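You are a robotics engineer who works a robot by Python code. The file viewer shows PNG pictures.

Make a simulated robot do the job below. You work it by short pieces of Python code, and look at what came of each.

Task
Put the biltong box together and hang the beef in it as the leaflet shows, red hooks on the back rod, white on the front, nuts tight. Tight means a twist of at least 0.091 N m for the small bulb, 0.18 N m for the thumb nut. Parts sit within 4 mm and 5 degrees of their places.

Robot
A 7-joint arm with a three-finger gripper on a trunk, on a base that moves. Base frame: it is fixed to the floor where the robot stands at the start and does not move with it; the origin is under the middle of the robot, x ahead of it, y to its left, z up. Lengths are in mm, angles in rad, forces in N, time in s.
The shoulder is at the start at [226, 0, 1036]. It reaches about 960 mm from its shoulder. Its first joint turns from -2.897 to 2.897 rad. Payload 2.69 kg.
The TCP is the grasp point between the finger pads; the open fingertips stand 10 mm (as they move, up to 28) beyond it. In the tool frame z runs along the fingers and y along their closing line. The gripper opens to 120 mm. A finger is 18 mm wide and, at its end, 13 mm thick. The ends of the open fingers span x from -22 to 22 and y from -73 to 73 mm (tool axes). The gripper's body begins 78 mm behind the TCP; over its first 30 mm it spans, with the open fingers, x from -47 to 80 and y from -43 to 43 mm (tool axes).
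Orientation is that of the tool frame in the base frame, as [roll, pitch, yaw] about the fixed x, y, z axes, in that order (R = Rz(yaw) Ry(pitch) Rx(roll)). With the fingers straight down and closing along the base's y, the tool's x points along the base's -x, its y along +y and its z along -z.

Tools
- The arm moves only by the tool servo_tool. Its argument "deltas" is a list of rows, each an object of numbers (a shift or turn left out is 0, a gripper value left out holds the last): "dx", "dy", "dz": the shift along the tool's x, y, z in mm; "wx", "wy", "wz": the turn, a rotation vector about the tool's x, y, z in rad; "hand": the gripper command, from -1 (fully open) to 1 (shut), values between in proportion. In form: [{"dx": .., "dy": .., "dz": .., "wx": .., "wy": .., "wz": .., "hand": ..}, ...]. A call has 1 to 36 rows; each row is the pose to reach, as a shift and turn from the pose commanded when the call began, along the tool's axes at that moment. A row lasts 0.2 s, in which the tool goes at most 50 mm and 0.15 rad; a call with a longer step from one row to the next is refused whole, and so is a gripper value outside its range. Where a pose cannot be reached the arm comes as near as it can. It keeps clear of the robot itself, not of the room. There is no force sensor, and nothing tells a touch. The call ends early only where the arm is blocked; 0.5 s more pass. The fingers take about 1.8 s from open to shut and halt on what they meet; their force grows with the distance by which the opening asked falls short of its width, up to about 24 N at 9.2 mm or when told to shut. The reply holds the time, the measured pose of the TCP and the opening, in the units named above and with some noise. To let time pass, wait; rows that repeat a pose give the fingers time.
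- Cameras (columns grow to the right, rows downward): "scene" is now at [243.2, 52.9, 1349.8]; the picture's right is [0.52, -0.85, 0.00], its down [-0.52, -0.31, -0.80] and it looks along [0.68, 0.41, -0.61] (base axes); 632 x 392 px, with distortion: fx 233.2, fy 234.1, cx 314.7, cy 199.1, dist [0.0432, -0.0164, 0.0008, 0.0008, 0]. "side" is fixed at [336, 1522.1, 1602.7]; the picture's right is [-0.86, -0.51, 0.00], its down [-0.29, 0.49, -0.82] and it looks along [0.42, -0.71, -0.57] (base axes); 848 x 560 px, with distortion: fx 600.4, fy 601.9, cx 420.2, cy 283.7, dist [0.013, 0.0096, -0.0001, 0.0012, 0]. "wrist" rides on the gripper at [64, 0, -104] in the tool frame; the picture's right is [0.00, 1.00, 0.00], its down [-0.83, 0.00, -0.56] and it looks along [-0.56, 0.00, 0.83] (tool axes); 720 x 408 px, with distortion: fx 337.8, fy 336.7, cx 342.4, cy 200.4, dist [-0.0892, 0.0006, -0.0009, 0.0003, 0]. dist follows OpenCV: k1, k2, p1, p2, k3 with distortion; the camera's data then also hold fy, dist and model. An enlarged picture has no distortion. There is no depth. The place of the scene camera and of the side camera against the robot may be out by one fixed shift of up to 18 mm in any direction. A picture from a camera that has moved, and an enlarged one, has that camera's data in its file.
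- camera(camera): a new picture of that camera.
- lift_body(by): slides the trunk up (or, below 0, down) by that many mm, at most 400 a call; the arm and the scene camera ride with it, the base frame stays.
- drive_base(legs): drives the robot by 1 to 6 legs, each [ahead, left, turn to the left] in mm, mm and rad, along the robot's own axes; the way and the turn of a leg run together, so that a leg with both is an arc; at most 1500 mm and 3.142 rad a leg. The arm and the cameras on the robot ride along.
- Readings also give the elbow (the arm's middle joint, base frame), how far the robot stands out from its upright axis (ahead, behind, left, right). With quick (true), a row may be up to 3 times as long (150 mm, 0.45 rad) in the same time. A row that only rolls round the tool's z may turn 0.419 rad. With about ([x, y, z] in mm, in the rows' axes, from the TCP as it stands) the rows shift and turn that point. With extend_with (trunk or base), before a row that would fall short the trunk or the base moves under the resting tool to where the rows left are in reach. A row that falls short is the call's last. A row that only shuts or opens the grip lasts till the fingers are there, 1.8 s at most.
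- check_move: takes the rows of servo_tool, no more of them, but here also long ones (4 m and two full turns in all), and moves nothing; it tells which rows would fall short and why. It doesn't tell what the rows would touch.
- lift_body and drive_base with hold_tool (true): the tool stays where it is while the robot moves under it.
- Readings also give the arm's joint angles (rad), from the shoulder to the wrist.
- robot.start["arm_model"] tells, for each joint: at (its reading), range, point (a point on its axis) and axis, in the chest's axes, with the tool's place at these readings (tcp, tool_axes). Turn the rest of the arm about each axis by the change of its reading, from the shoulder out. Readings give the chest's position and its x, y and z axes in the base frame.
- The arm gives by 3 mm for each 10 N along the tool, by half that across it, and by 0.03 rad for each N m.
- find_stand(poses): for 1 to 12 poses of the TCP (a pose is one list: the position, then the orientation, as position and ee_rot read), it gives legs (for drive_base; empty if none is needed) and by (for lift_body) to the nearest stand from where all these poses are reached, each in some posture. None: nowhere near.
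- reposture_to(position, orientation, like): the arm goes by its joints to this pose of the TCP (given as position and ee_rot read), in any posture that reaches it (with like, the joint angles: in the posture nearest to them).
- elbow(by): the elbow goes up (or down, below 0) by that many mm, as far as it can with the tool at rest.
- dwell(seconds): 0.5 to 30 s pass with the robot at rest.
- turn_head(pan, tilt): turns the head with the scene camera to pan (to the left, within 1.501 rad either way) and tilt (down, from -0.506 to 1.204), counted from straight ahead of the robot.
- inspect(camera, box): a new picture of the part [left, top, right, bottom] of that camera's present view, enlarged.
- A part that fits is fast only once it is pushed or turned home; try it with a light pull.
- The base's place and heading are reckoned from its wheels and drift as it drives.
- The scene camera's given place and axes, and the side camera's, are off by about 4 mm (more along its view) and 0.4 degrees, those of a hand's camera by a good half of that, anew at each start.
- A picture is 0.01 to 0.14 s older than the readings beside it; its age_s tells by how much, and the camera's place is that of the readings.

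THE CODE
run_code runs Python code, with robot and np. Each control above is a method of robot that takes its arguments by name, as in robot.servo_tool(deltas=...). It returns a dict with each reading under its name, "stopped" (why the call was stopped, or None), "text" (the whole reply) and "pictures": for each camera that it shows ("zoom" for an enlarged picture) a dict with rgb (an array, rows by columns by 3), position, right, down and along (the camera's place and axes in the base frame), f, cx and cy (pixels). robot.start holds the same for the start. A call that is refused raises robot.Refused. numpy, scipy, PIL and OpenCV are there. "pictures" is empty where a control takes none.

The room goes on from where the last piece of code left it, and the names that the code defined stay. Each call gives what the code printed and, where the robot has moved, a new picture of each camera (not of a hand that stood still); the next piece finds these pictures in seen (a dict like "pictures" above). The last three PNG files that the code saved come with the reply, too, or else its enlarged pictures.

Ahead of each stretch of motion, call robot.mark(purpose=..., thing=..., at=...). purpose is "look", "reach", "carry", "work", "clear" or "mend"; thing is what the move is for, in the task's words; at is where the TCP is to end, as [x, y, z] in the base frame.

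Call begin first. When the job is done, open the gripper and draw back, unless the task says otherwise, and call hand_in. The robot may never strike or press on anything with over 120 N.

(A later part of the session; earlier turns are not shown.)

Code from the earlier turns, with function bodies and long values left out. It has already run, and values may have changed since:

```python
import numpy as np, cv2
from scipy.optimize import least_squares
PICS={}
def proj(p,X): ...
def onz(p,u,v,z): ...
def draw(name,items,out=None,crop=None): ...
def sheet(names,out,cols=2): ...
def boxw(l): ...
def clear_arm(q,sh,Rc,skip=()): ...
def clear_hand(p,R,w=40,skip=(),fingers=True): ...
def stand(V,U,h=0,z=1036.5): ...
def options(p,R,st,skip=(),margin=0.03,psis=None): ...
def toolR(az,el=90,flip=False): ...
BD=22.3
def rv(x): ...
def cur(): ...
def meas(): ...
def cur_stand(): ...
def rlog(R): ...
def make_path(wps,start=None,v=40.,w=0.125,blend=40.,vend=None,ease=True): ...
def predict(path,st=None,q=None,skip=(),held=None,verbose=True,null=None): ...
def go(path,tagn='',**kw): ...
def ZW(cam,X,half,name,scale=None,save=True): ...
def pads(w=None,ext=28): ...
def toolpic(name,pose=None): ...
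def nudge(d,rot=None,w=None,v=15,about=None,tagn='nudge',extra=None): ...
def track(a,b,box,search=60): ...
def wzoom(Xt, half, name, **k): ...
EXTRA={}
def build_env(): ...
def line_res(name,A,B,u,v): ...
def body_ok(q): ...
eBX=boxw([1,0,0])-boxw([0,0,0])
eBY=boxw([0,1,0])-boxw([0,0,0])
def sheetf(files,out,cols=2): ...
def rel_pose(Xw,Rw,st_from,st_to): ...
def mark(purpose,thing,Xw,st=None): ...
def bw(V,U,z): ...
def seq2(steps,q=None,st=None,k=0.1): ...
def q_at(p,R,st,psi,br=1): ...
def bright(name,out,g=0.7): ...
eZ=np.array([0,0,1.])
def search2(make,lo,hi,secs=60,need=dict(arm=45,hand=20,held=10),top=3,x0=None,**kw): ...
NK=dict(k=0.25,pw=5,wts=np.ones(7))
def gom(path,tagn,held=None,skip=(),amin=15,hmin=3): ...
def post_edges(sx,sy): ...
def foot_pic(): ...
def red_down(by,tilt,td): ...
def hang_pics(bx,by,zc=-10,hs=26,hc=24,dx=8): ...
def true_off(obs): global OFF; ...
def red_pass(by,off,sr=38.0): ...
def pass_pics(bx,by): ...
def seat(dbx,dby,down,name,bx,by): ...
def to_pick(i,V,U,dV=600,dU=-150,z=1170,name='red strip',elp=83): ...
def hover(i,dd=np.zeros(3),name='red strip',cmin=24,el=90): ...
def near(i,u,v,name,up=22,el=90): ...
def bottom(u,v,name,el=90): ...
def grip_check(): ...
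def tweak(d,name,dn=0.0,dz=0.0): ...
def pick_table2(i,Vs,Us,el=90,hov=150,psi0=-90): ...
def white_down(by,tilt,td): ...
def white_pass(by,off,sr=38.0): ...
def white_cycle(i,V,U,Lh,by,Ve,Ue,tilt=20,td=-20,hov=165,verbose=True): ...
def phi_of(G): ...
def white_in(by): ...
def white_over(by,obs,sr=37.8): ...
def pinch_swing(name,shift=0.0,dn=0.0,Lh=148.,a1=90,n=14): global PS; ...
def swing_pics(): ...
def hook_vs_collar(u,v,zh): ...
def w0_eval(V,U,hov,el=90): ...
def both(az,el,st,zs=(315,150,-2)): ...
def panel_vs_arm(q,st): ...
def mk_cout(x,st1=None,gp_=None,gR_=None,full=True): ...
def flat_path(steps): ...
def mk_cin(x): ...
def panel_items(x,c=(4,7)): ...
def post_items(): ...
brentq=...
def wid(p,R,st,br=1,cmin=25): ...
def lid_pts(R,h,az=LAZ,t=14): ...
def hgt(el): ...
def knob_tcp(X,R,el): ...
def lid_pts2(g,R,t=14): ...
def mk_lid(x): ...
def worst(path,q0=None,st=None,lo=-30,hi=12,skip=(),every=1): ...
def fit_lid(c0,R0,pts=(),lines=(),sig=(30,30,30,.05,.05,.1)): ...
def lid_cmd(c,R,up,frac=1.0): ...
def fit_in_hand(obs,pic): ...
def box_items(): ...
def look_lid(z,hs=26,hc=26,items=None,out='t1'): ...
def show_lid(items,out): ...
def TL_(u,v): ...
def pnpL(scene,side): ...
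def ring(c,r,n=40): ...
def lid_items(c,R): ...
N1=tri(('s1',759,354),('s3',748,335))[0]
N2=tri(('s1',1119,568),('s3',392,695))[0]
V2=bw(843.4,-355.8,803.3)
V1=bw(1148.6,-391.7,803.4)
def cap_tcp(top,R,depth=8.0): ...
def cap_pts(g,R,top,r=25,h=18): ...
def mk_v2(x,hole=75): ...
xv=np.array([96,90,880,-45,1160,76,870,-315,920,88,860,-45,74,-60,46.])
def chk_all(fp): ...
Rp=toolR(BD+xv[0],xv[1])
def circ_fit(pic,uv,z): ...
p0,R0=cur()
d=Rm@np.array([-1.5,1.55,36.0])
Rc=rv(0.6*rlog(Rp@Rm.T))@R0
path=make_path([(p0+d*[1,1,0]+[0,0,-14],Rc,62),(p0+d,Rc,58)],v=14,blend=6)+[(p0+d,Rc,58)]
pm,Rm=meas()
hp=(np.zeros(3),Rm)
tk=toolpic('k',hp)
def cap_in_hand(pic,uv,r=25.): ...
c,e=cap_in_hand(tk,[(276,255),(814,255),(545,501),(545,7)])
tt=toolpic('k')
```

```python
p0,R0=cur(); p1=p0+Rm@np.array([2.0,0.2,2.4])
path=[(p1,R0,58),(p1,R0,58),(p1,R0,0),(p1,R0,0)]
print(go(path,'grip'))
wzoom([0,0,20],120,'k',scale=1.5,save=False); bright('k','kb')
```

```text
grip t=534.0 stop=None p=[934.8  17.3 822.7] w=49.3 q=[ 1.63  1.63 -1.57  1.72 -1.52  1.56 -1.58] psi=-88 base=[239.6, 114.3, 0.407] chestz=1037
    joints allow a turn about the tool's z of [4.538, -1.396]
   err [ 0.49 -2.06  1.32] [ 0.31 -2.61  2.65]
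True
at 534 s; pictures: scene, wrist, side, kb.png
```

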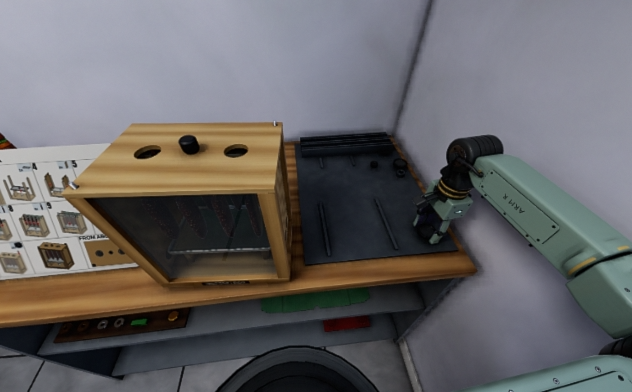

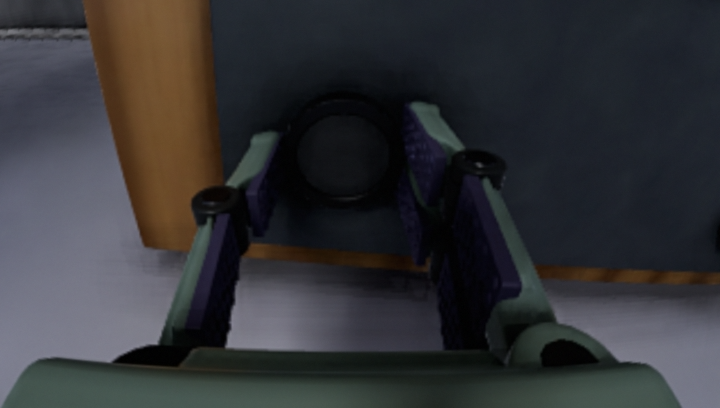

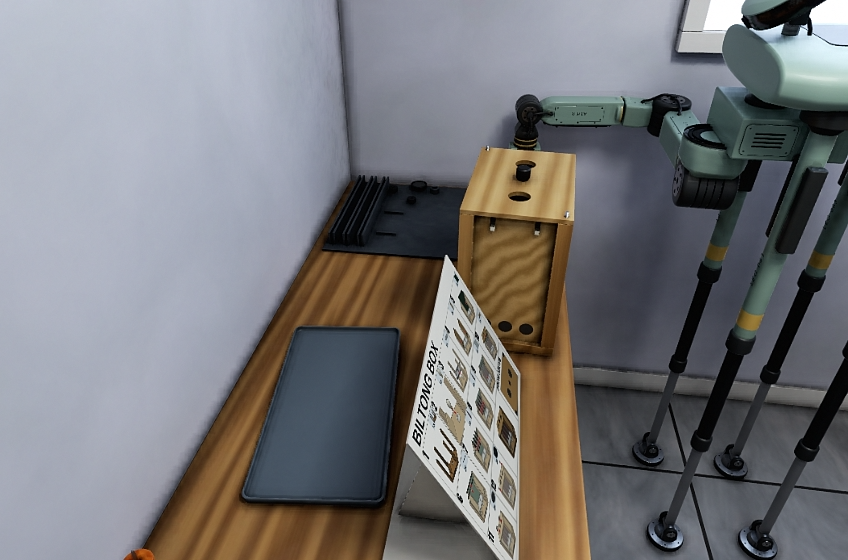

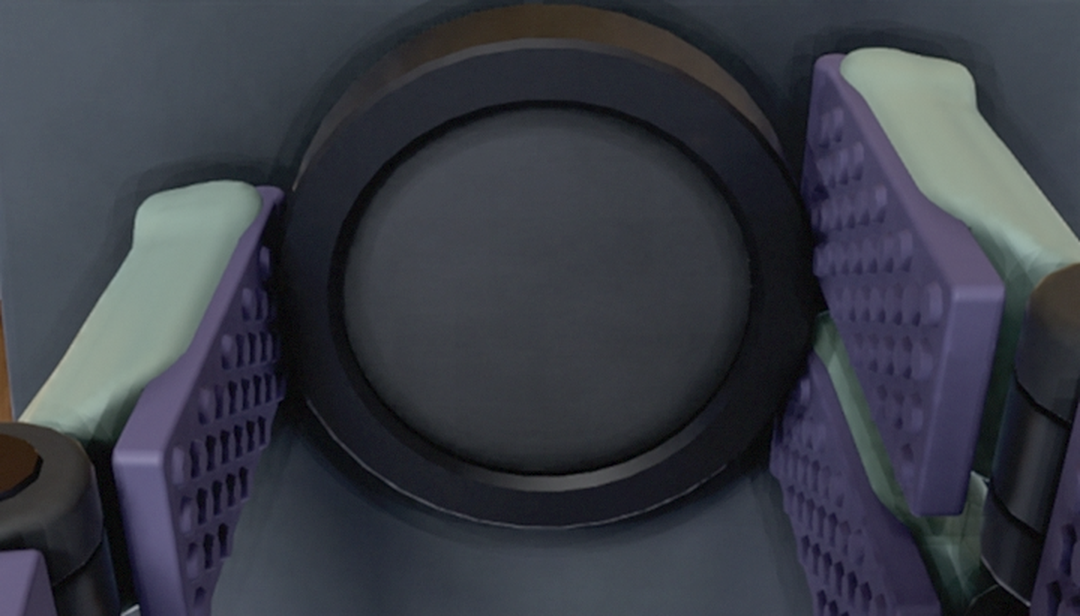

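```python
pm,Rm=meas(); hp=(np.zeros(3),Rm); tk=toolpic('k',hp)
c,e=cap_in_hand(tk,[(328,283),(768,283),(548,99),(548,492)],20.); ct=Rm.T@c; print(ct,e)
p0,R0=cur(); az,el,Va,Ua,za,ea,Vb,Ub,zb,a2,Vc,Uc,ec,bx,zt=xv
Rl=toolR(BD+a2,90); top=boxw([0,75,20])-Rl@ct
CG=np.array(ring(ct,25,13)+ring(ct+[0,0,18],20,13))
path=make_path([(p0+[0,0,30],R0,0),(bw(Vc,Uc,top[2]+zt),toolR(BD+92,ec),0),(boxw([bx,0,0])*[1,1,0]+[0,0,top[2]+zt],toolR(BD+a2,80),0),(top+[0,0,17],Rl,0)],blend=20,v=44)
mark('carry','vent cap',top)
predict(path,held=CG,skip=('bench',),null=NK)
if predict.res['held']>8: print(gom(path,'carry',held=CG,skip=('bench',)))
wzoom([0,0,35],130,'k',scale=1.5,save=False); bright('k','kb')
ZW('scene',boxw([0,75,22]),32,'B0',scale=1.02,save=False); ZW('side',boxw([0,75,22]),30,'A0',scale=0.76,save=False); sheet(['A0','B0'],'t1')
```

```text
[ 1.28  0.53 17.71] 0.06806815086015305
  rows 20 arm 30 fore/wallR @0 | hand 11 finger/lidknob @17 | held 10 lid @19 | lim 0.00 j2 @17  psi [-87, -86, -85, -85, -82, -78, -78] -79 q [ 0.4   2.14 -1.21  1.54 -0.98  1.9  -0.19]
  rows 20 arm 30 fore/wallR @0 | hand 11 finger/lidknob @17 | held 10 lid @19 | lim 0.00 j2 @17  psi [-87, -86, -85, -85, -82, -78, -78] -79 q [ 0.4   2.14 -1.21  1.54 -0.98  1.9  -0.19]
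carry t=538.5 stop=None p=[ 709.4  575.2 1139.6] w=49.3 q=[ 0.38  2.11 -1.18  1.53 -1.01  1.93 -0.17] psi=-81 base=[239.6, 114.3, 0.407] chestz=1038
    joints allow a turn about the tool's z of [3.142, -2.793]
   err [-1.22  0.84  0.27] [-4.1   2.25 -0.23]
True
t1 tile 645 429
at 538 s; pictures: scene, wrist, side, kb.png, t1.png
```

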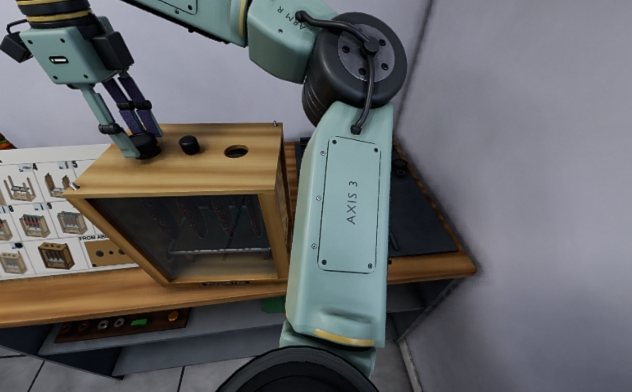

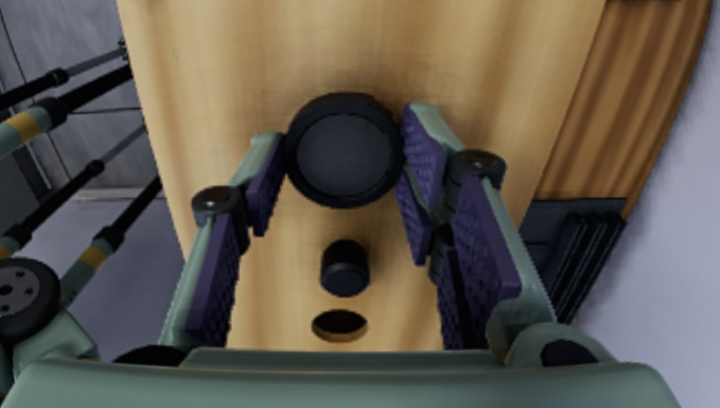

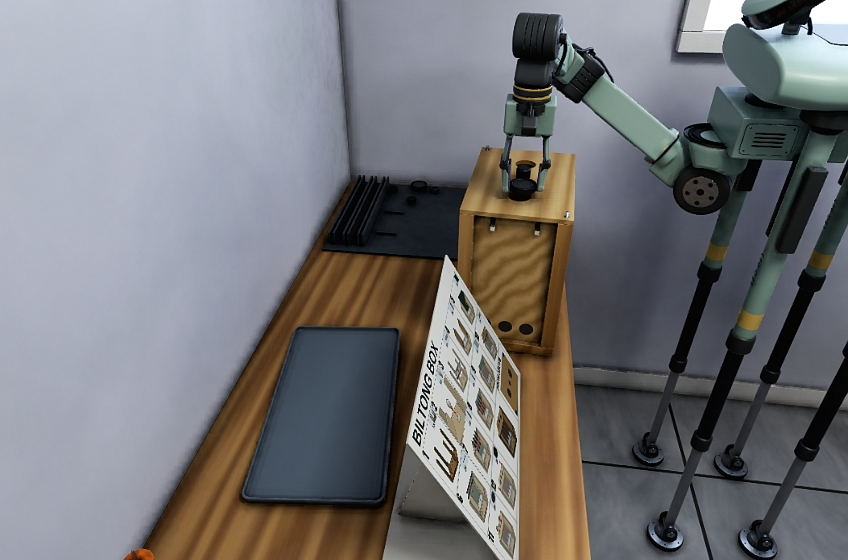

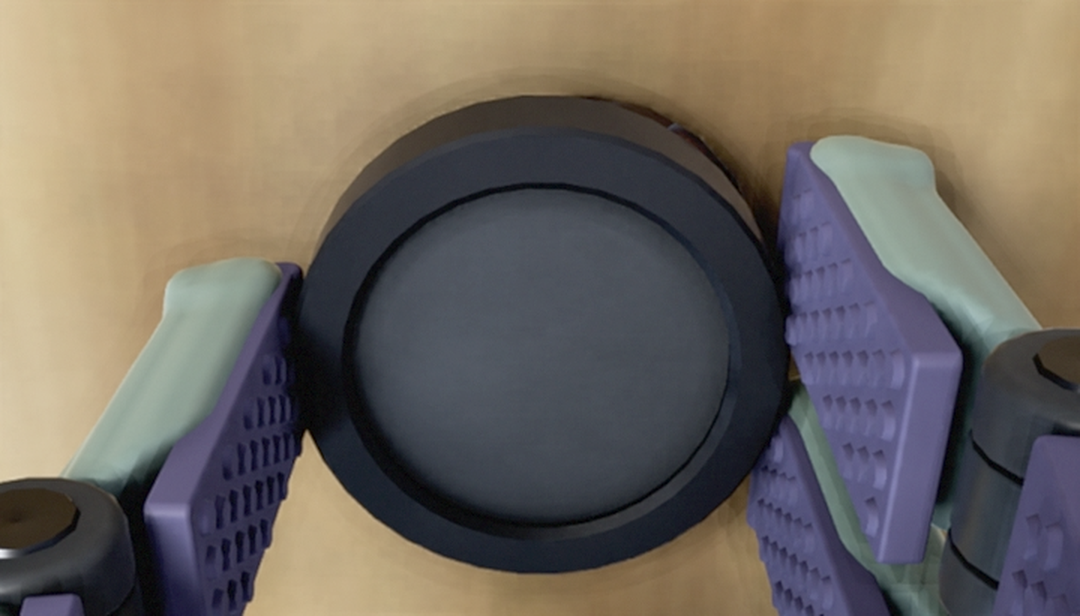

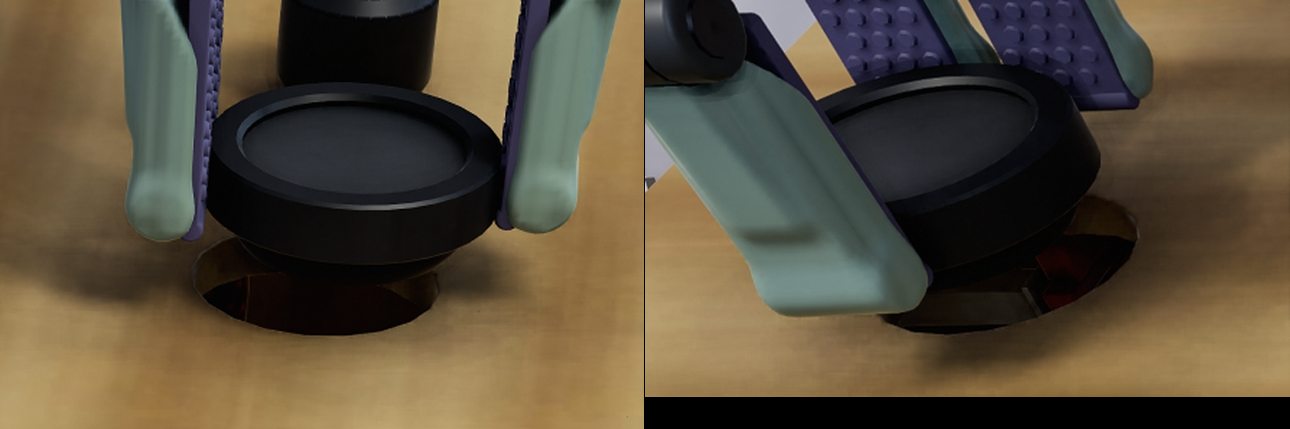

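```python
def ring_res(n,c,r,u,v):
    X=onz(n,u,v,c[2]); d=X-c; Y=c+d/np.linalg.norm(d)*r; t=np.cross(eZ,d); t/=np.linalg.norm(t)
    return line_res(n,Y-t,Y+t,u,v)
def fit_hole(n,uv,c0,r=20.7):
    f=least_squares(lambda x:[ring_res(n,c0+x[0]*eBX+x[1]*eBY,r,u,v) for u,v in uv],[0,0]); print('  hole',n,f.x.round(2),np.abs(f.fun).max().round(1)); return f.x[0]*eBX+f.x[1]*eBY
def fit_cap(obs,c0,r=20.):
    "obs: (picture, shift of that picture, points)"
    f=least_squares(lambda x:[ring_res(n,c0+sh+x[0]*eBX+x[1]*eBY+x[2]*eZ,r,u,v) for n,sh,uv in obs for u,v in uv],[0,0,0]); sd=np.sqrt(np.diag(np.linalg.inv(f.jac.T@f.jac)))*1.5
    print('  cap',f.x.round(2),'sd',sd.round(2),np.abs(f.fun).max().round(1)); return f.x
H=boxw([0,75,9]); sA=fit_hole('A0',[(192,275),(440,290),(315,335),(230,318),(400,321)],H); sB=fit_hole('B0',[(1139-645,235),(950-645,334),(882-645,316),(1100-645,196),(1060-645,307)],H)
x=fit_cap([('A0',sA,[(236,140),(474,153),(355,93),(352,193)]),('B0',sB,[(1039-645,110),(985-645,85),(900-645,200),(850-645,113),(1000-645,160)])],H+[0,0,28])
cc=H+[0,0,28]+x[0]*eBX+x[1]*eBY+x[2]*eZ
for n,sh in (('A0',sA),('B0',sB)): draw(n,[(ring(H+sh,20.7),'cyan'),(ring(cc+sh,20),'lime'),(ring(cc+sh-[0,0,11],25),'lime'),(ring(cc+sh-[0,0,18],19),'red')],out=n+'d')
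sheetf(['A0d','B0d'],'t2')
```

```text
hole A0 [-0.03 -1.13] 4.4
  hole B0 [ 0.13 -1.33] 2.1
  cap [-4.78  1.13 -1.34] sd [0.15 0.19 0.11] 9.1
t2 tile 645 429
at 538 s; pictures: t2.png
```

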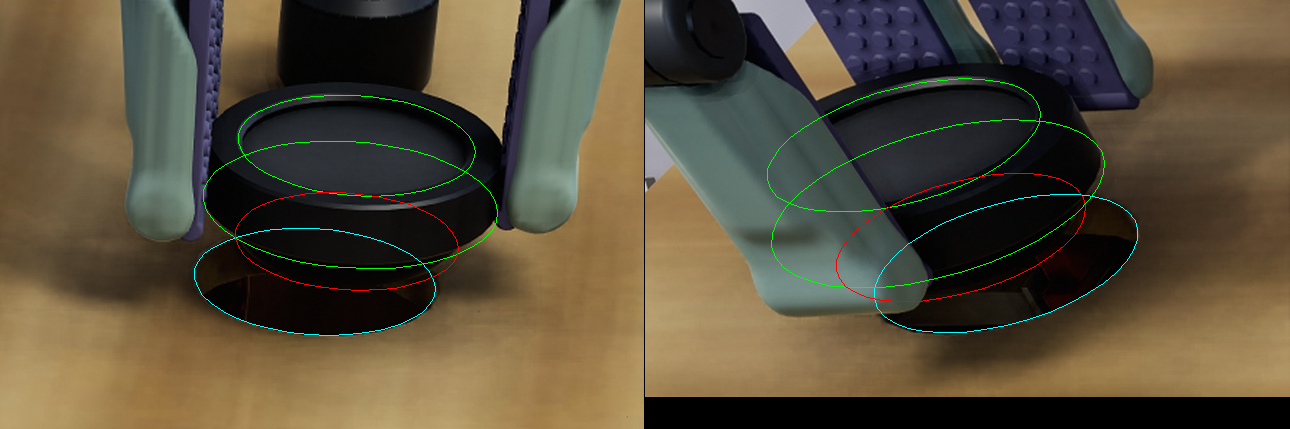

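```python
nudge(4.6*eBX-1.1*eBY-6*eZ,v=5)
ZW('scene',boxw([0,75,19]),28,'B0',scale=1.6,save=False); ZW('side',boxw([0,75,19]),22,'A0',scale=1.2,save=False); bright('A0','a'); bright('B0','b')
```

```text
nudge t=539.7 stop=None p=[ 715.1  575.2 1134.8] w=49.3 q=[ 0.38  2.1  -1.19  1.53 -1.02  1.92 -0.18] psi=-82 base=[239.6, 114.3, 0.407] chestz=1038
    joints allow a turn about the tool's z of [3.142, -2.793]
   err [-0.22  0.35  1.47] [-2.24  2.98 -0.23]
at 540 s; pictures: scene, wrist, side, a.png, b.png
```

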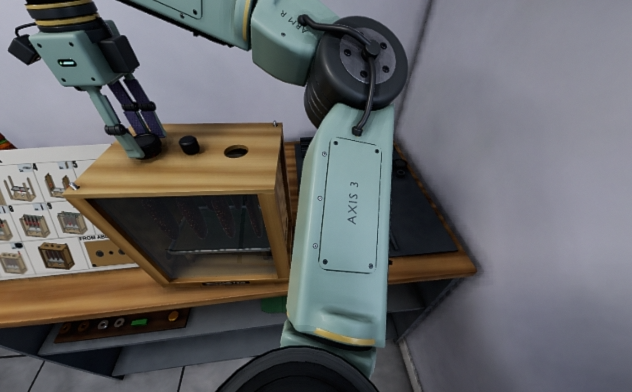

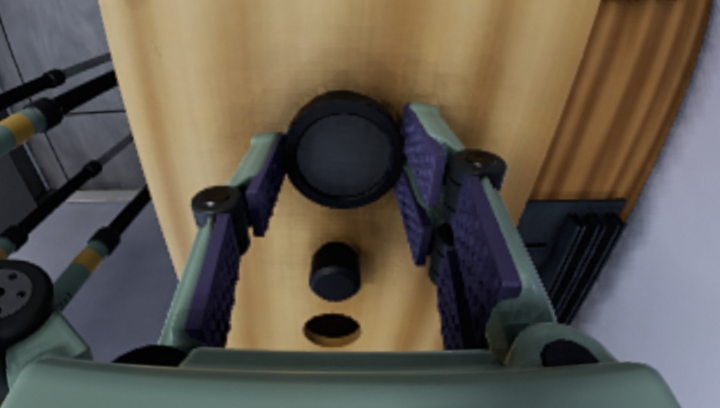

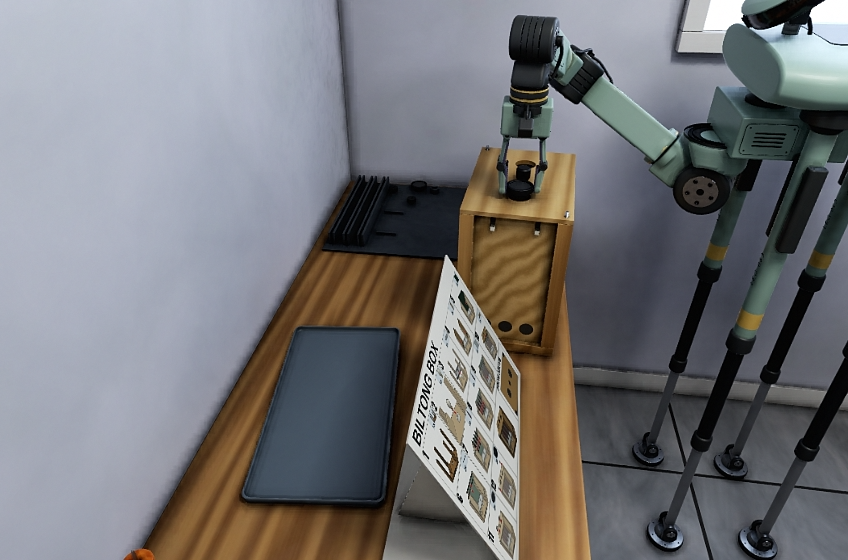

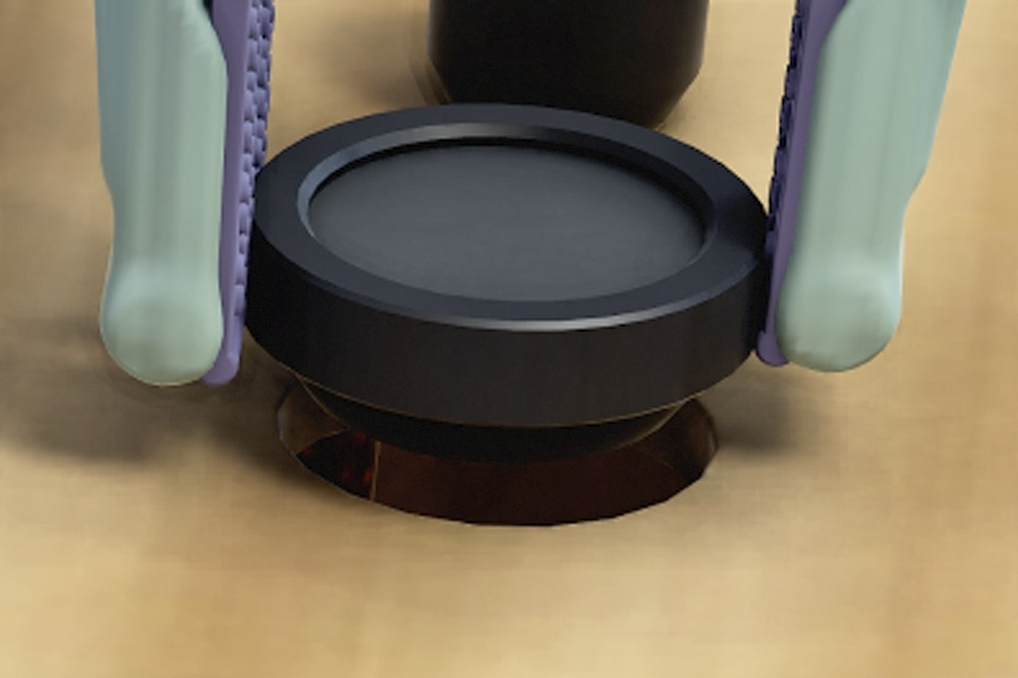

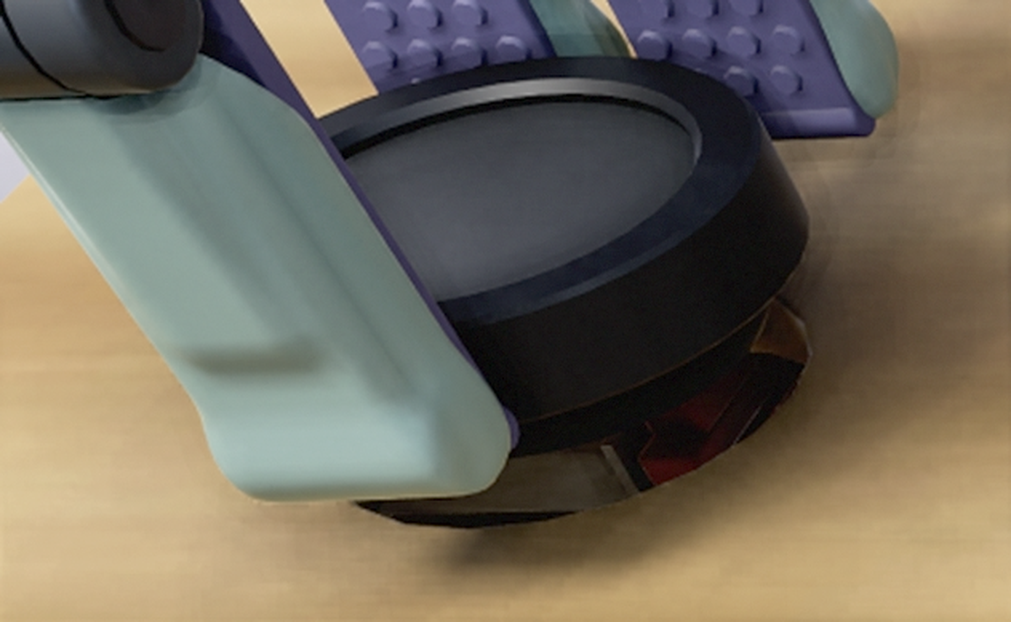

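```python
sA=fit_hole('A0',[(277,425),(719,445),(520,526),(370,501),(650,505)],H,21); sB=fit_hole('B0',[(813,350),(470,528),(355,503),(640,492),(745,437)],H,21)
x=fit_cap([('A0',sA,[(297,205),(718,230),(510,122),(400,133),(620,145)]),('B0',sB,[(703,135),(600,79),(450,99),(340,148)])],H+[0,0,22],20)
x2=fit_cap([('A0',sA,[(520,426),(380,406),(660,409),(245,320)]),('B0',sB,[(810,225),(600,400),(730,334),(795,278)])],H+[0,0,12],25)
```

```text
hole A0 [-0.16 -1.16] 3.7
  hole B0 [ 0.31 -0.74] 2.4
  cap [ 0.96 -1.33  0.02] sd [0.09 0.11 0.06] 6.9
  cap [ 0.89 -0.93  0.07] sd [0.13 0.09 0.06] 2.9
at 540 s; pictures: none, as the robot has not moved
```

```python
p0,R0=cur(); d=-0.6*eBX+0.8*eBY
mark('work','vent cap',p0+d-14*eZ)
path=[(p0+d-z*eZ,R0,0) for z in (2,5,8,11,13,14.5)]
print(go(path,'press'))
ZW('scene',boxw([0,75,14]),28,'B0',scale=1.6,save=False); ZW('side',boxw([0,75,14]),22,'A0',scale=1.2,save=False); bright('A0','a'); bright('B0','b')
```

```text
press t=541.2 stop=None p=[ 714.6  576.2 1123. ] w=49.3 q=[ 0.39  2.08 -1.2   1.57 -1.03  1.9  -0.17] psi=-82 base=[239.6, 114.3, 0.407] chestz=1038
    joints allow a turn about the tool's z of [3.142, -2.793]
   err [0.11 0.8  4.17] [ 2.24 -2.98  1.77]
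True
at 541 s; pictures: scene, wrist, side, a.png, b.png
```

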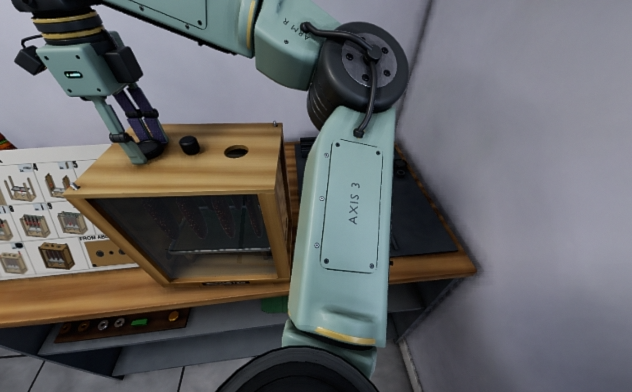

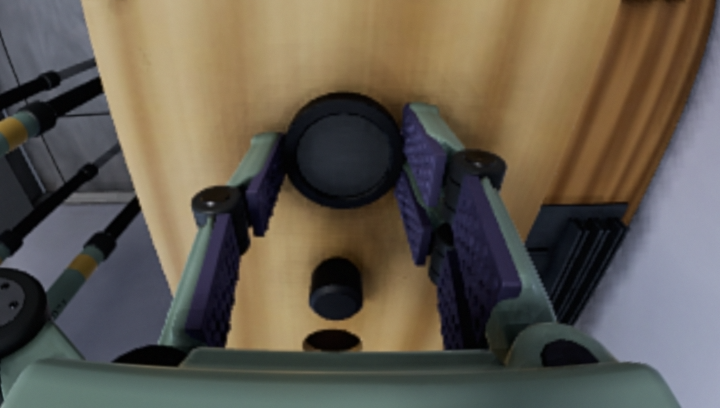

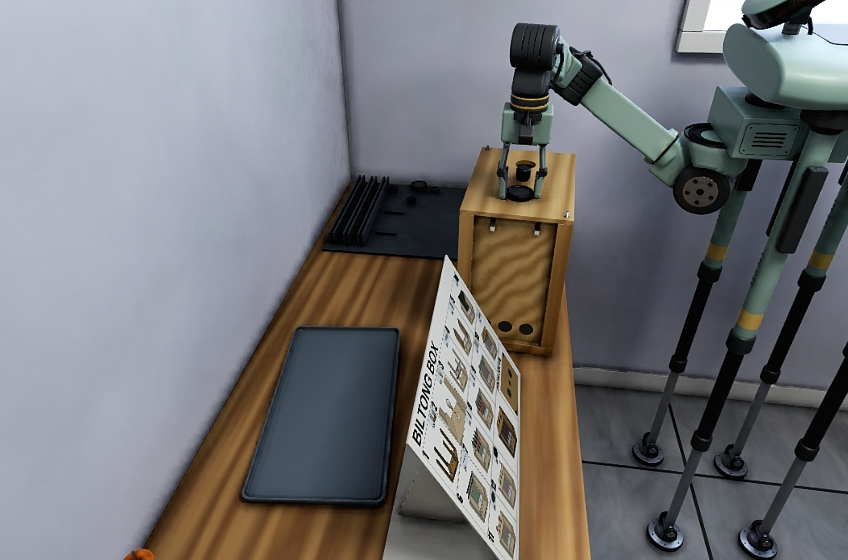

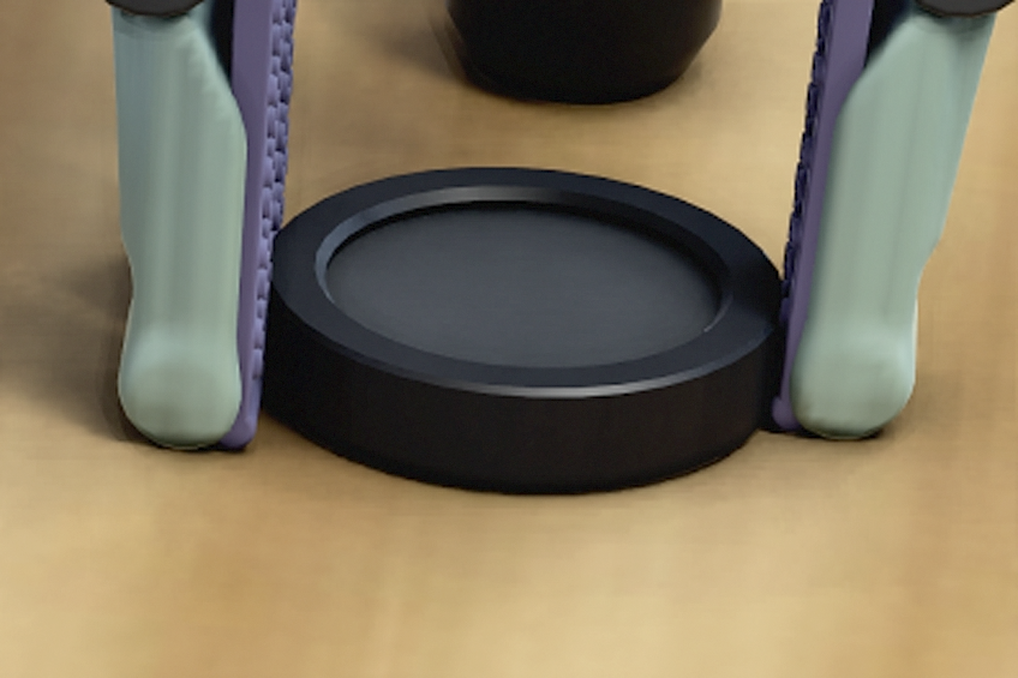

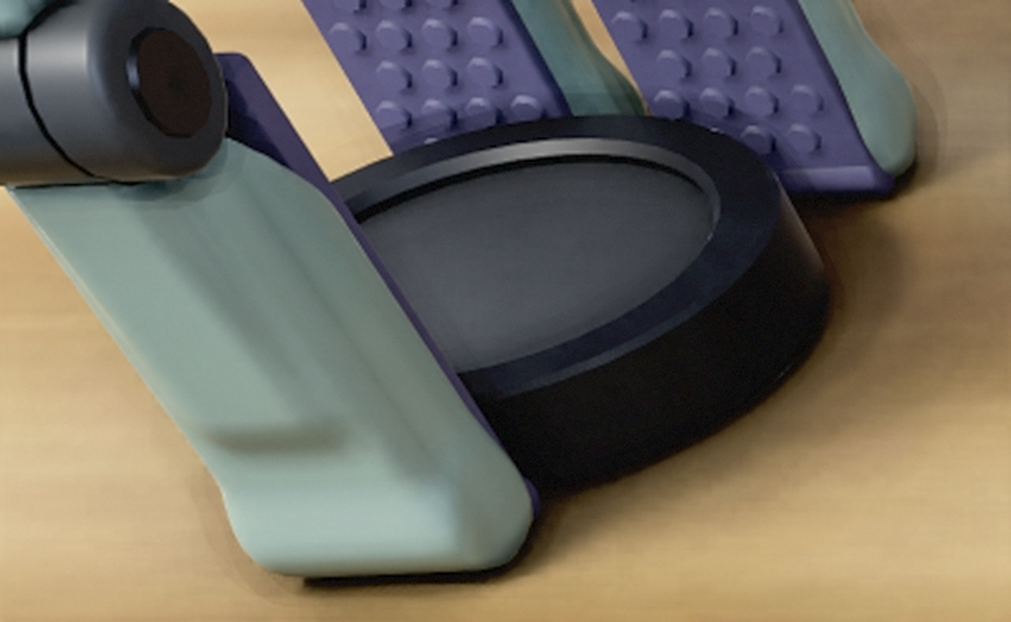

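```python
x=fit_cap([('A0',sA,[(315,268),(735,292),(525,186),(420,196),(640,210)]),('B0',sB,[(721,212),(610,139),(470,160),(355,208)])],H+[0,0,10],20)
x2=fit_cap([('A0',sA,[(540,492),(400,478),(700,470),(262,400)]),('B0',sB,[(832,290),(620,474),(760,400)])],H+[0,0,0],25)
cc=H+x2[0]*eBX+x2[1]*eBY
for n,sh in (('A0',sA),('B0',sB)): draw(n,[(ring(cc+sh+[0,0,10],20),'lime'),(ring(cc+sh,25),'lime')],out=n+'d')
```

```text
cap [-0.02 -0.23  0.75] sd [0.09 0.11 0.06] 5.6
  cap [0.4  0.04 0.17] sd [0.13 0.1  0.07] 3.5
at 541 s; pictures: A0d.png, B0d.png
```

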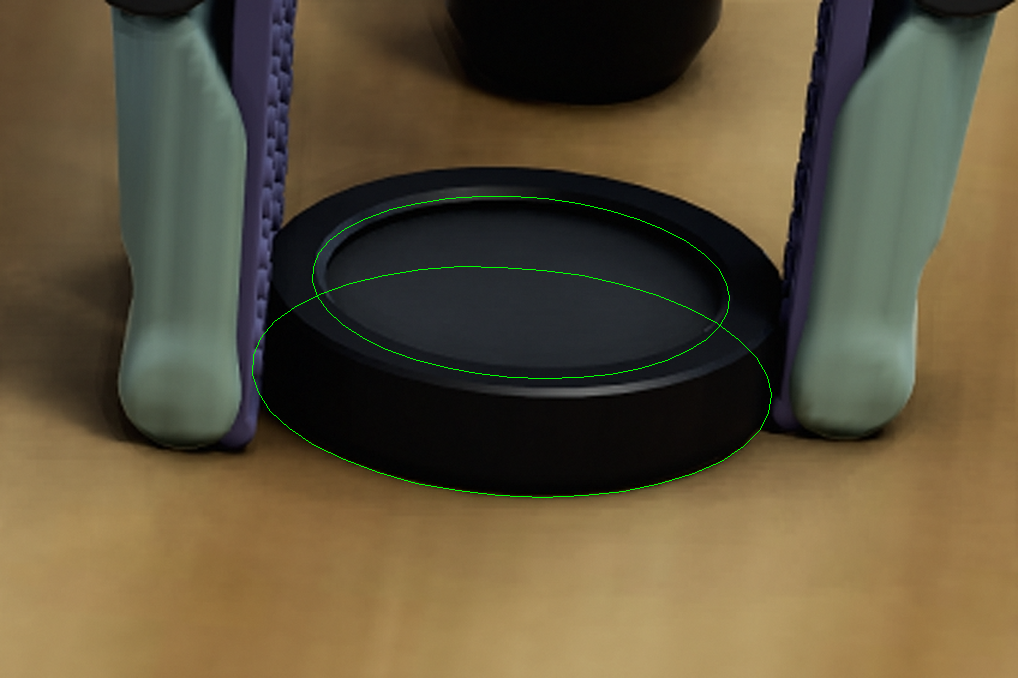

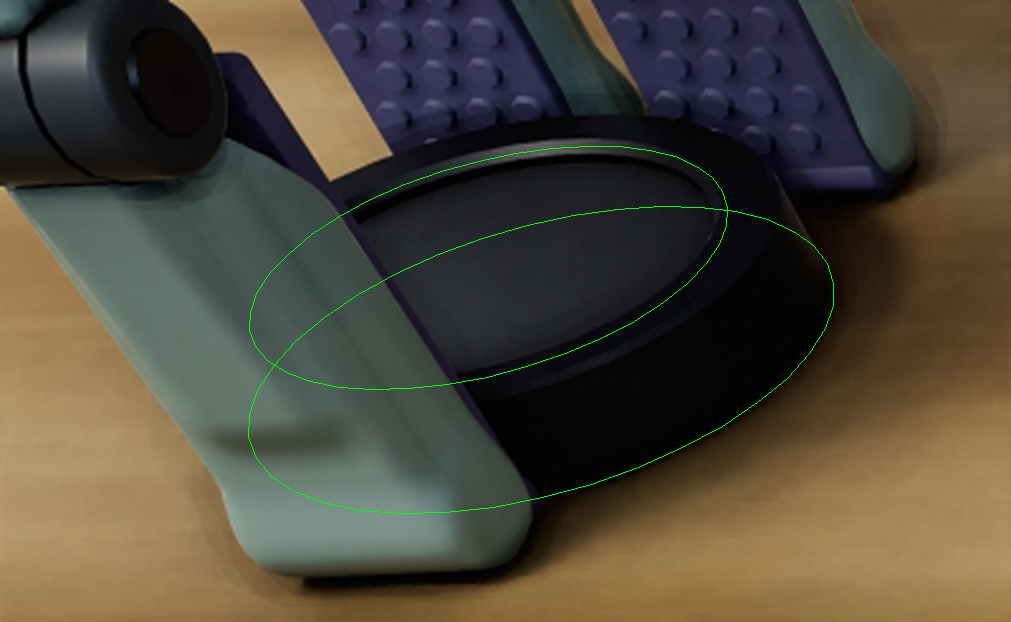

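```python
A_old=PICS['A0']['rgb'].copy(); uv0=proj('A0',H)
nudge(-3.5*eZ,v=3.5)
ZW('side',boxw([0,75,14]),22,'A0',scale=1.2,save=False); bright('A0','a')
print(proj('A0',H)-uv0, track(A_old,PICS['A0']['rgb'],(350,290,560,350),20), 'knob',track(A_old,PICS['A0']['rgb'],(400,40,580,100),20),'finger',track(A_old,PICS['A0']['rgb'],(90,280,210,380),20))
```

```text
nudge t=541.7 stop=None p=[ 714.5  576.1 1122.9] w=49.3 q=[ 0.39  2.08 -1.2   1.57 -1.03  1.9  -0.17] psi=-82 base=[239.6, 114.3, 0.407] chestz=1038
    joints allow a turn about the tool's z of [3.142, -2.793]
   err [0.01 0.7  7.57] [ 4.11 -2.25  1.77]
[[0. 0.]] (array([2.51, 0.23]), 0.9891635775566101) knob (array([-0.06,  0.03]), 0.9992499351501465) finger (array([0.62, 0.2 ]), 0.9957610964775085)
at 542 s; pictures: scene, wrist, side, a.png
```

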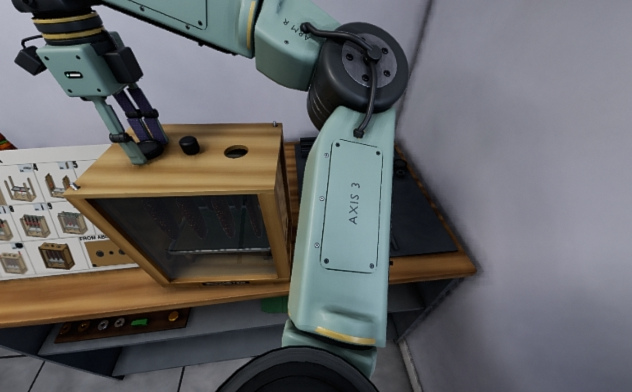

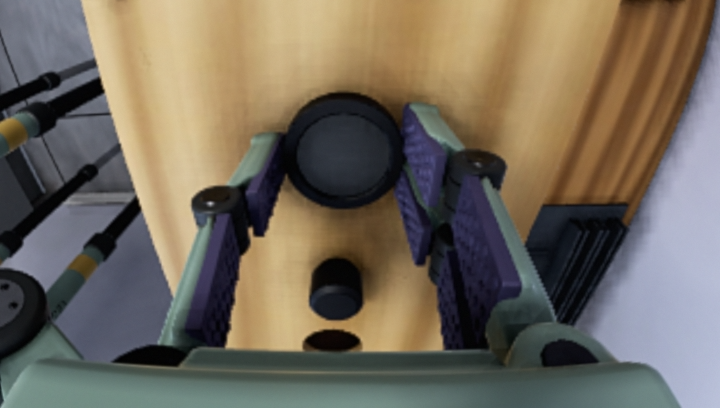

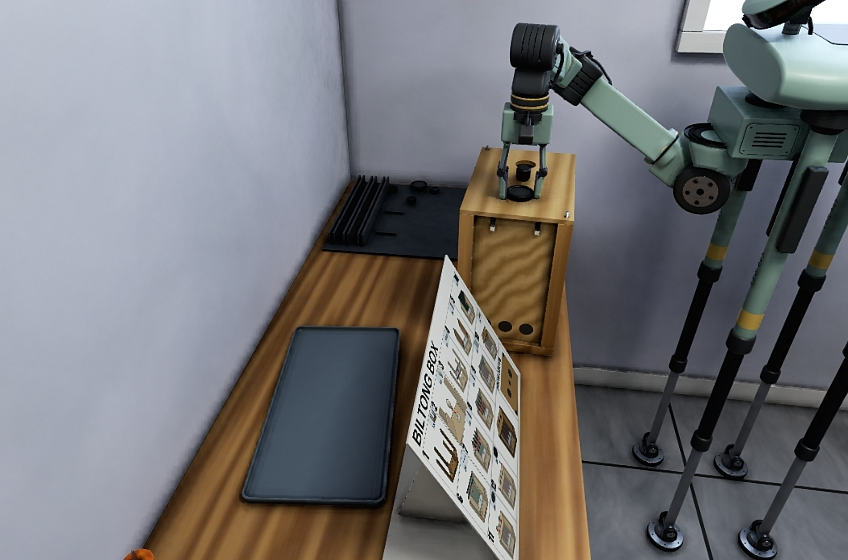

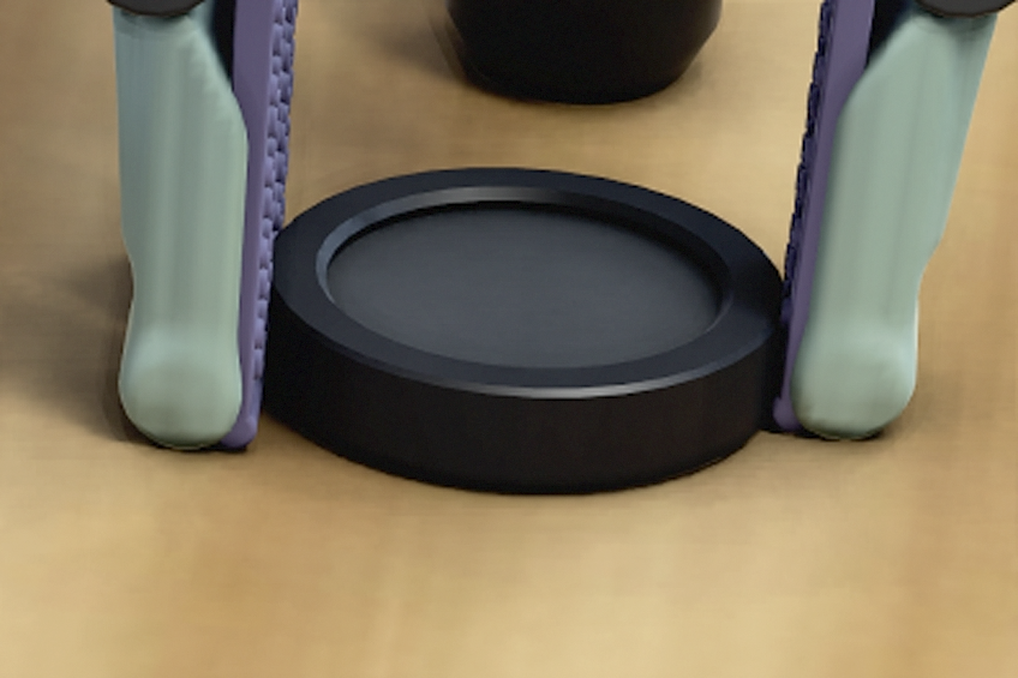

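```python
EXTRA['capL']=(-25,25,50,100,9,20); build_env()
def wid2(p,R,st,cmin=15,m=0.03,skip=()):
    o=[x for x in options(p,R,st,skip,m,psis=np.radians(np.arange(-180,1,2.5))) if x[1][5]>0 and body_ok(x[1]) and x[1][1]>0 and x[3]>cmin]
    if not o: return '      .      '
    ok=[np.degrees(x[0]) for x in o]; return '%4d:%-4d c%-3d'%(min(ok),max(ok),max(x[3] for x in o))
R90=toolR(BD+90,90)
TT={'v1_95':(cap_tcp(V1,toolR(BD+90,95)),toolR(BD+90,95)),'v1_98':(cap_tcp(V1,toolR(BD+90,98)),toolR(BD+90,98)),'hR':(boxw([0,-75,52]),R90),'n1':(N1+[0,0,18],R90),'n1h':(N1+[0,0,60],R90),'n2':(N2+[0,0,18],R90),
    'sBR':(boxw([87,-137,42]),R90),'sBRh':(boxw([87,-137,60]),R90),'sFL':(boxw([-87,137,42]),R90),'sFLh':(boxw([-87,137,60]),R90)}
print(' '*12+' '.join('%-13s'%k for k in TT))
for V in (540,570,600,620):
    for U in (-110,-80,-50,-20,10,50):
        st=stand(V,U,0,1037); print('%4d %5d  '%(V,U)+' '.join(wid2(*TT[k],st) for k in TT))
for el in (90,93,95,98): R=toolR(BD+90,el); print(el,clear_hand(cap_tcp(V1,R),R,60,('bench',)))
```

```text
v1_95         v1_98         hR            n1            n1h           n2            sBR           sBRh          sFL           sFLh         
 540  -110  -137:-32  c34  -137:-32  c48   -87:-80  c156       .             .       -132:-29  c97   -87:-80  c111  -85:-80  c116  -87:-80  c61   -85:-80  c62 
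 540   -80  -147:-32  c34  -145:-32  c48   -87:-80  c151       .             .       -135:-32  c106  -87:-77  c118  -85:-80  c124  -87:-80  c49   -85:-80  c50 
 540   -50  -157:-32  c34  -155:-32  c48   -87:-80  c138       .             .       -137:-32  c106  -87:-77  c128  -85:-80  c134  -87:-80  c38   -85:-80  c39 
 540   -20  -157:-35  c34  -155:-32  c48   -87:-77  c130       .             .       -145:-32  c106  -87:-77  c138  -85:-80  c136  -85:-77  c33   -85:-80  c29 
 540    10  -157:-35  c34  -155:-35  c48   -87:-77  c123       .             .       -157:-32  c106  -87:-77  c129  -85:-80  c127  -80:-77  c25   -80:-80  c21 
 540    50        .             .        -87:-77  c119       .             .       -162:-35  c76   -87:-77  c122  -85:-80  c119  -77:-77  c18        .      
 570  -110  -130:-29  c34  -127:-29  c48   -87:-80  c148 -162:-35  c41  -160:-32  c41  -127:-35  c73   -87:-77  c102  -85:-80  c106  -87:-80  c53   -85:-80  c53 
 570   -80  -132:-29  c34  -132:-29  c48   -87:-77  c136 -162:-35  c41  -162:-35  c41  -127:-29  c106  -87:-77  c108  -85:-80  c113  -87:-80  c40   -85:-80  c41 
 570   -50  -140:-32  c34  -137:-32  c48   -87:-77  c121       .             .       -130:-29  c106  -87:-77  c118  -85:-80  c123  -85:-80  c28   -85:-80  c29 
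 570   -20  -150:-32  c34  -150:-32  c48   -87:-77  c109       .             .       -132:-29  c106  -87:-77  c116  -85:-80  c115  -80:-77  c22   -80:-80  c18 
 570    10  -157:-32  c34  -155:-32  c48   -87:-77  c100       .             .       -137:-32  c99   -87:-77  c108  -85:-80  c106       .             .      
 570    50  -157:-35  c34  -155:-35  c48   -87:-77  c94        .             .       -150:-32  c75   -87:-77  c99   -85:-80  c97        .             .      
 600  -110   -45:-37  c33   -47:-37  c37   -87:-77  c135 -142:-32  c41  -132:-32  c41   -55:-40  c49   -87:-77  c94   -85:-80  c98   -87:-80  c47   -85:-80  c48 
 600   -80  -127:-32  c34  -125:-35  c48   -87:-77  c116 -150:-32  c41  -140:-32  c41  -125:-40  c71   -87:-77  c100  -85:-80  c104  -87:-80  c34   -85:-80  c34 
 600   -50  -130:-29  c34  -130:-29  c48   -87:-77  c99  -162:-35  c41  -152:-32  c41  -125:-35  c101  -87:-77  c106  -85:-80  c106  -80:-77  c20   -80:-80  c17 
 600   -20  -135:-29  c34  -135:-29  c48   -87:-77  c86  -162:-35  c41  -162:-35  c41  -127:-32  c89   -87:-77  c93   -87:-80  c92        .             .      
 600    10  -145:-32  c34  -142:-32  c48   -87:-77  c76        .             .       -130:-29  c79   -90:-77  c82   -87:-80  c81        .             .      
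 600    50  -157:-32  c34  -155:-32  c48   -87:-77  c70        .             .       -135:-32  c60   -90:-82  c74   -87:-82  c73        .             .      
 620  -110   -42:-40  c22   -42:-42  c19   -87:-77  c124 -135:-32  c41  -127:-29  c41   -50:-45  c29   -87:-77  c90   -85:-80  c93   -87:-80  c42   -85:-80  c43 
 620   -80   -52:-37  c34   -55:-40  c46   -87:-77  c104 -140:-32  c41  -130:-29  c41  -122:-42  c58   -90:-77  c97   -87:-80  c101  -85:-80  c29   -85:-80  c29 
 620   -50  -127:-35  c34  -125:-35  c48   -87:-77  c85  -147:-32  c41  -137:-32  c41  -122:-40  c87   -90:-77  c88   -87:-80  c88        .             .      
 620   -20  -130:-29  c34  -130:-29  c48   -87:-77  c70  -162:-32  c41  -147:-32  c41  -125:-37  c75   -90:-77  c75   -87:-80  c75        .             .      
 620    10  -137:-29  c34  -135:-29  c48   -87:-75  c60  -162:-35  c41  -162:-35  c41  -127:-32  c64   -90:-77  c66   -87:-80  c65        .             .      
 620    50  -152:-32  c34  -150:-32  c48   -90:-80  c52        .             .       -130:-29  c49   -90:-82  c56   -87:-85  c55        .             .      
90 (np.float64(10.86006584850115), 'hand/wallR')
93 (np.float64(17.4278100248807), 'hand/wallR')
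95 (np.float64(21.85528934072792), 'hand/wallR')
98 (np.float64(28.55649904574605), 'hand/wallR')
at 542 s; pictures: none, as the robot has not moved
```

```python
def prof(p,R,st):
    out=[]
    for a in range(-110,-30,10):
        q=q_at(p,R,st,a); out.append('%4d'%clear_arm(q,*st,())[0] if q is not None else '   .')
    return ' '.join(out)
R93=toolR(BD+90,93)
for sv in [(575,-80),(575,-60),(585,-60),(565,-70),(600,-40),(600,0)]:
    st=stand(*sv,0,1037); print(sv,'d n1',np.linalg.norm((N1-st[0])[:2]).round())
    for k,(p,R) in {'v1':(cap_tcp(V1,R93),R93),'n2':(N2+[0,0,18],R90),'n1':(N1+[0,0,18],R90),'sFL':(boxw([-87,137,45]),R90)}.items(): print('    %-4s'%k,prof(p,R,st))
```

```text
(575, -80) d n1 706.0
    v1     11    6    4    6   12   21   25   25
    n2     33   28   28   28   34   45   61   81
    n1     41   41   41   41   41   41   41   41
    sFL     .    .   19   39    .    .    .    .
(575, -60) d n1 715.0
    v1     25   20   19   21   25   25   25   25
    n2     50   46   46   46   52   62   77   96
    n1     41   41   41   41   41   41   41   41
    sFL     .    .   10   31    .    .    .    .
(585, -60) d n1 705.0
    v1     20   15   14   16   22   25   25   25
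    n2     44   39   39   39   45   56   72   92
    n1     41   41   41   41   41   41   41   41
    sFL     .    .    7   28    .    .    .    .
(565, -70) d n1 719.0
    v1     23   19   17   19   25   25   25   25
    n2     49   44   44   44   50   60   74   93
    n1     41   41   41   41   41   41   41   41
    sFL     .    .   17   37    .    .    .    .
(600, -40) d n1 701.0
    v1     25   23   22   24   25   25   25   25
    n2     53   48   48   48   54   65   81   97
    n1     41   41   41   41   41   41   41   41
    sFL     .    .   -5   11    .    .    .    .
(600, 0) d n1 720.0
    v1     25   25   25   25   25   25   25   25
    n2     82   77   76   78   82   80   78   75
    n1     41   41   41   41   41   41   41   41
    sFL     .    .  -27  -10    .    .    .    .
at 542 s; pictures: none, as the robot has not moved
```

```python
SA=(590,-40)
def mk_v1(x,part=None):
    Va,Ua,za,ea,Vb,Ub,zb,eb,Vc,Uc,zc,ec,a2=x; p,R=cur(); p=p+[0,0,6]; st0=cur_stand(); stA=stand(*SA,0,st0[0][2]); g=cap_tcp(V1,R93,7.5); Rl=toolR(BD+a2,90); top=boxw([0,-75,20+19.5])
    pre=rel_pose(bw(Vb,Ub,zb),toolR(BD+90,eb),st0,stA)
    s=[('h',None,('capL','lid')),('m',[(p+[0,0,14],R,62),(boxw([-10,55,68]),toolR(BD+88,82),62)],dict(blend=6,v=25)),('h',None,()),('m',[(bw(Va,Ua,za),toolR(BD+88,ea),62),(*pre,62)],dict(blend=22)),('d',[SA]),('m',[(g+[0,0,36],R93,62)])]
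    s+=[('m',[(g,R93,60)],dict(v=18)),('h',cap_pts(g,R93,V1),('bench',)),('m',[(g+[0,0,35]+bw(0,8,0),R93,0),(bw(Vc,Uc,zc),toolR(BD+0.5*(90+a2),ec),0),(top+[0,0,17],Rl,0)],dict(blend=20,v=44)),('h',None,('lid',)),('m',[(top,Rl,0)],dict(v=8))]
    return s
lo=[860,-80,1135,66,1080,-340,900,80,900,-120,1130,66,60]; hi=[1020,40,1180,88,1220,-200,1100,93,1050,-10,1175,90,110]
xw=search2(mk_v1,lo,hi,secs=70,need=dict(arm=24,hand=12,held=9),x0=[950,-30,1160,76,1170,-280,960,90,960,-50,1155,78,90])
sw=mk_v1(xw); seq2(sw)
```

```text
231 54.8 [1013.   38. 1179.   66. 1108. -302.  961.   84.  923.  -10. 1172.   66.   90.] {'rows': 53.17, 'arm': 25.56, 'hand': 11.88, 'held': 7.49, 'short': 0.01, 'body': 0.0, 'lim': 0.0}
231 55.0 [1011.   38. 1179.   67. 1108. -274.  986.   84.  943.  -10. 1175.   66.   89.] {'rows': 53.17, 'arm': 25.56, 'hand': 11.72, 'held': 7.49, 'short': 0.01, 'body': 0.0, 'lim': 0.0}
231 55.0 [1004.   40. 1180.   70. 1103. -267.  983.   84.  927.  -18. 1165.   66.  103.] {'rows': 53.17, 'arm': 25.56, 'hand': 11.71, 'held': 7.49, 'short': 0.01, 'body': 0.0, 'lim': 0.0}
  rows 3 arm 91 upper/postFR @0 | hand 29 finger/lidknob @2  | lim 0.07 j2 @0  psi [-82, -85, -87] -87 q [ 0.5   2.05 -1.05  1.62 -0.98  1.86 -0.15]
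  rows 17 arm 81 fore/wallR @16 | hand 12 finger/lidknob @0  | lim 0.06 j6 @7  psi [-90, -98, -104, -107, -105, -103, -100, -97, -95] -95 q [ 1.17  1.72 -1.34  1.32 -1.38  1.81 -1.37]
  drive: arm 33 fore/wallR @9 | hand 88 hand/wallR @9  | base 55 end shoulder [590. -40.] 0.0
  rows 5 arm 26 wrist/wallR @4 | hand 17 hand/wallR @4  | lim 0.22 j6 @0  psi [-94, -92, -91, -90, -89] -89 q [ 1.08  1.65 -1.54  1.07 -1.57  1.64 -1.58]
  rows 4 arm 26 wrist/wallR @3 | hand 17 hand/wallR @3  | lim 0.38 j6 @0  psi [-89, -89, -89, -88] -88 q [ 1.09  1.61 -1.58  1.08 -1.58  1.58 -1.57]
  rows 18 arm 25 elbow/wallR @6 | hand 20 finger/lid @17 | held 7 lid @17 | lim 0.00 j2 @15  psi [-88, -90, -91, -91, -91, -75] -74 q [ 0.88  2.16 -0.86  2.   -0.71  1.83 -0.11]
   body keep-out on 1 rows
  rows 4 arm 103 upper/postFR @3 | hand 24 finger/redhooks @3  | lim 0.02 j2 @0  psi [-75, -76, -77, -77] -77 q [ 0.84  2.11 -0.87  2.05 -0.75  1.83 -0.06]
at 542 s; pictures: none, as the robot has not moved
```

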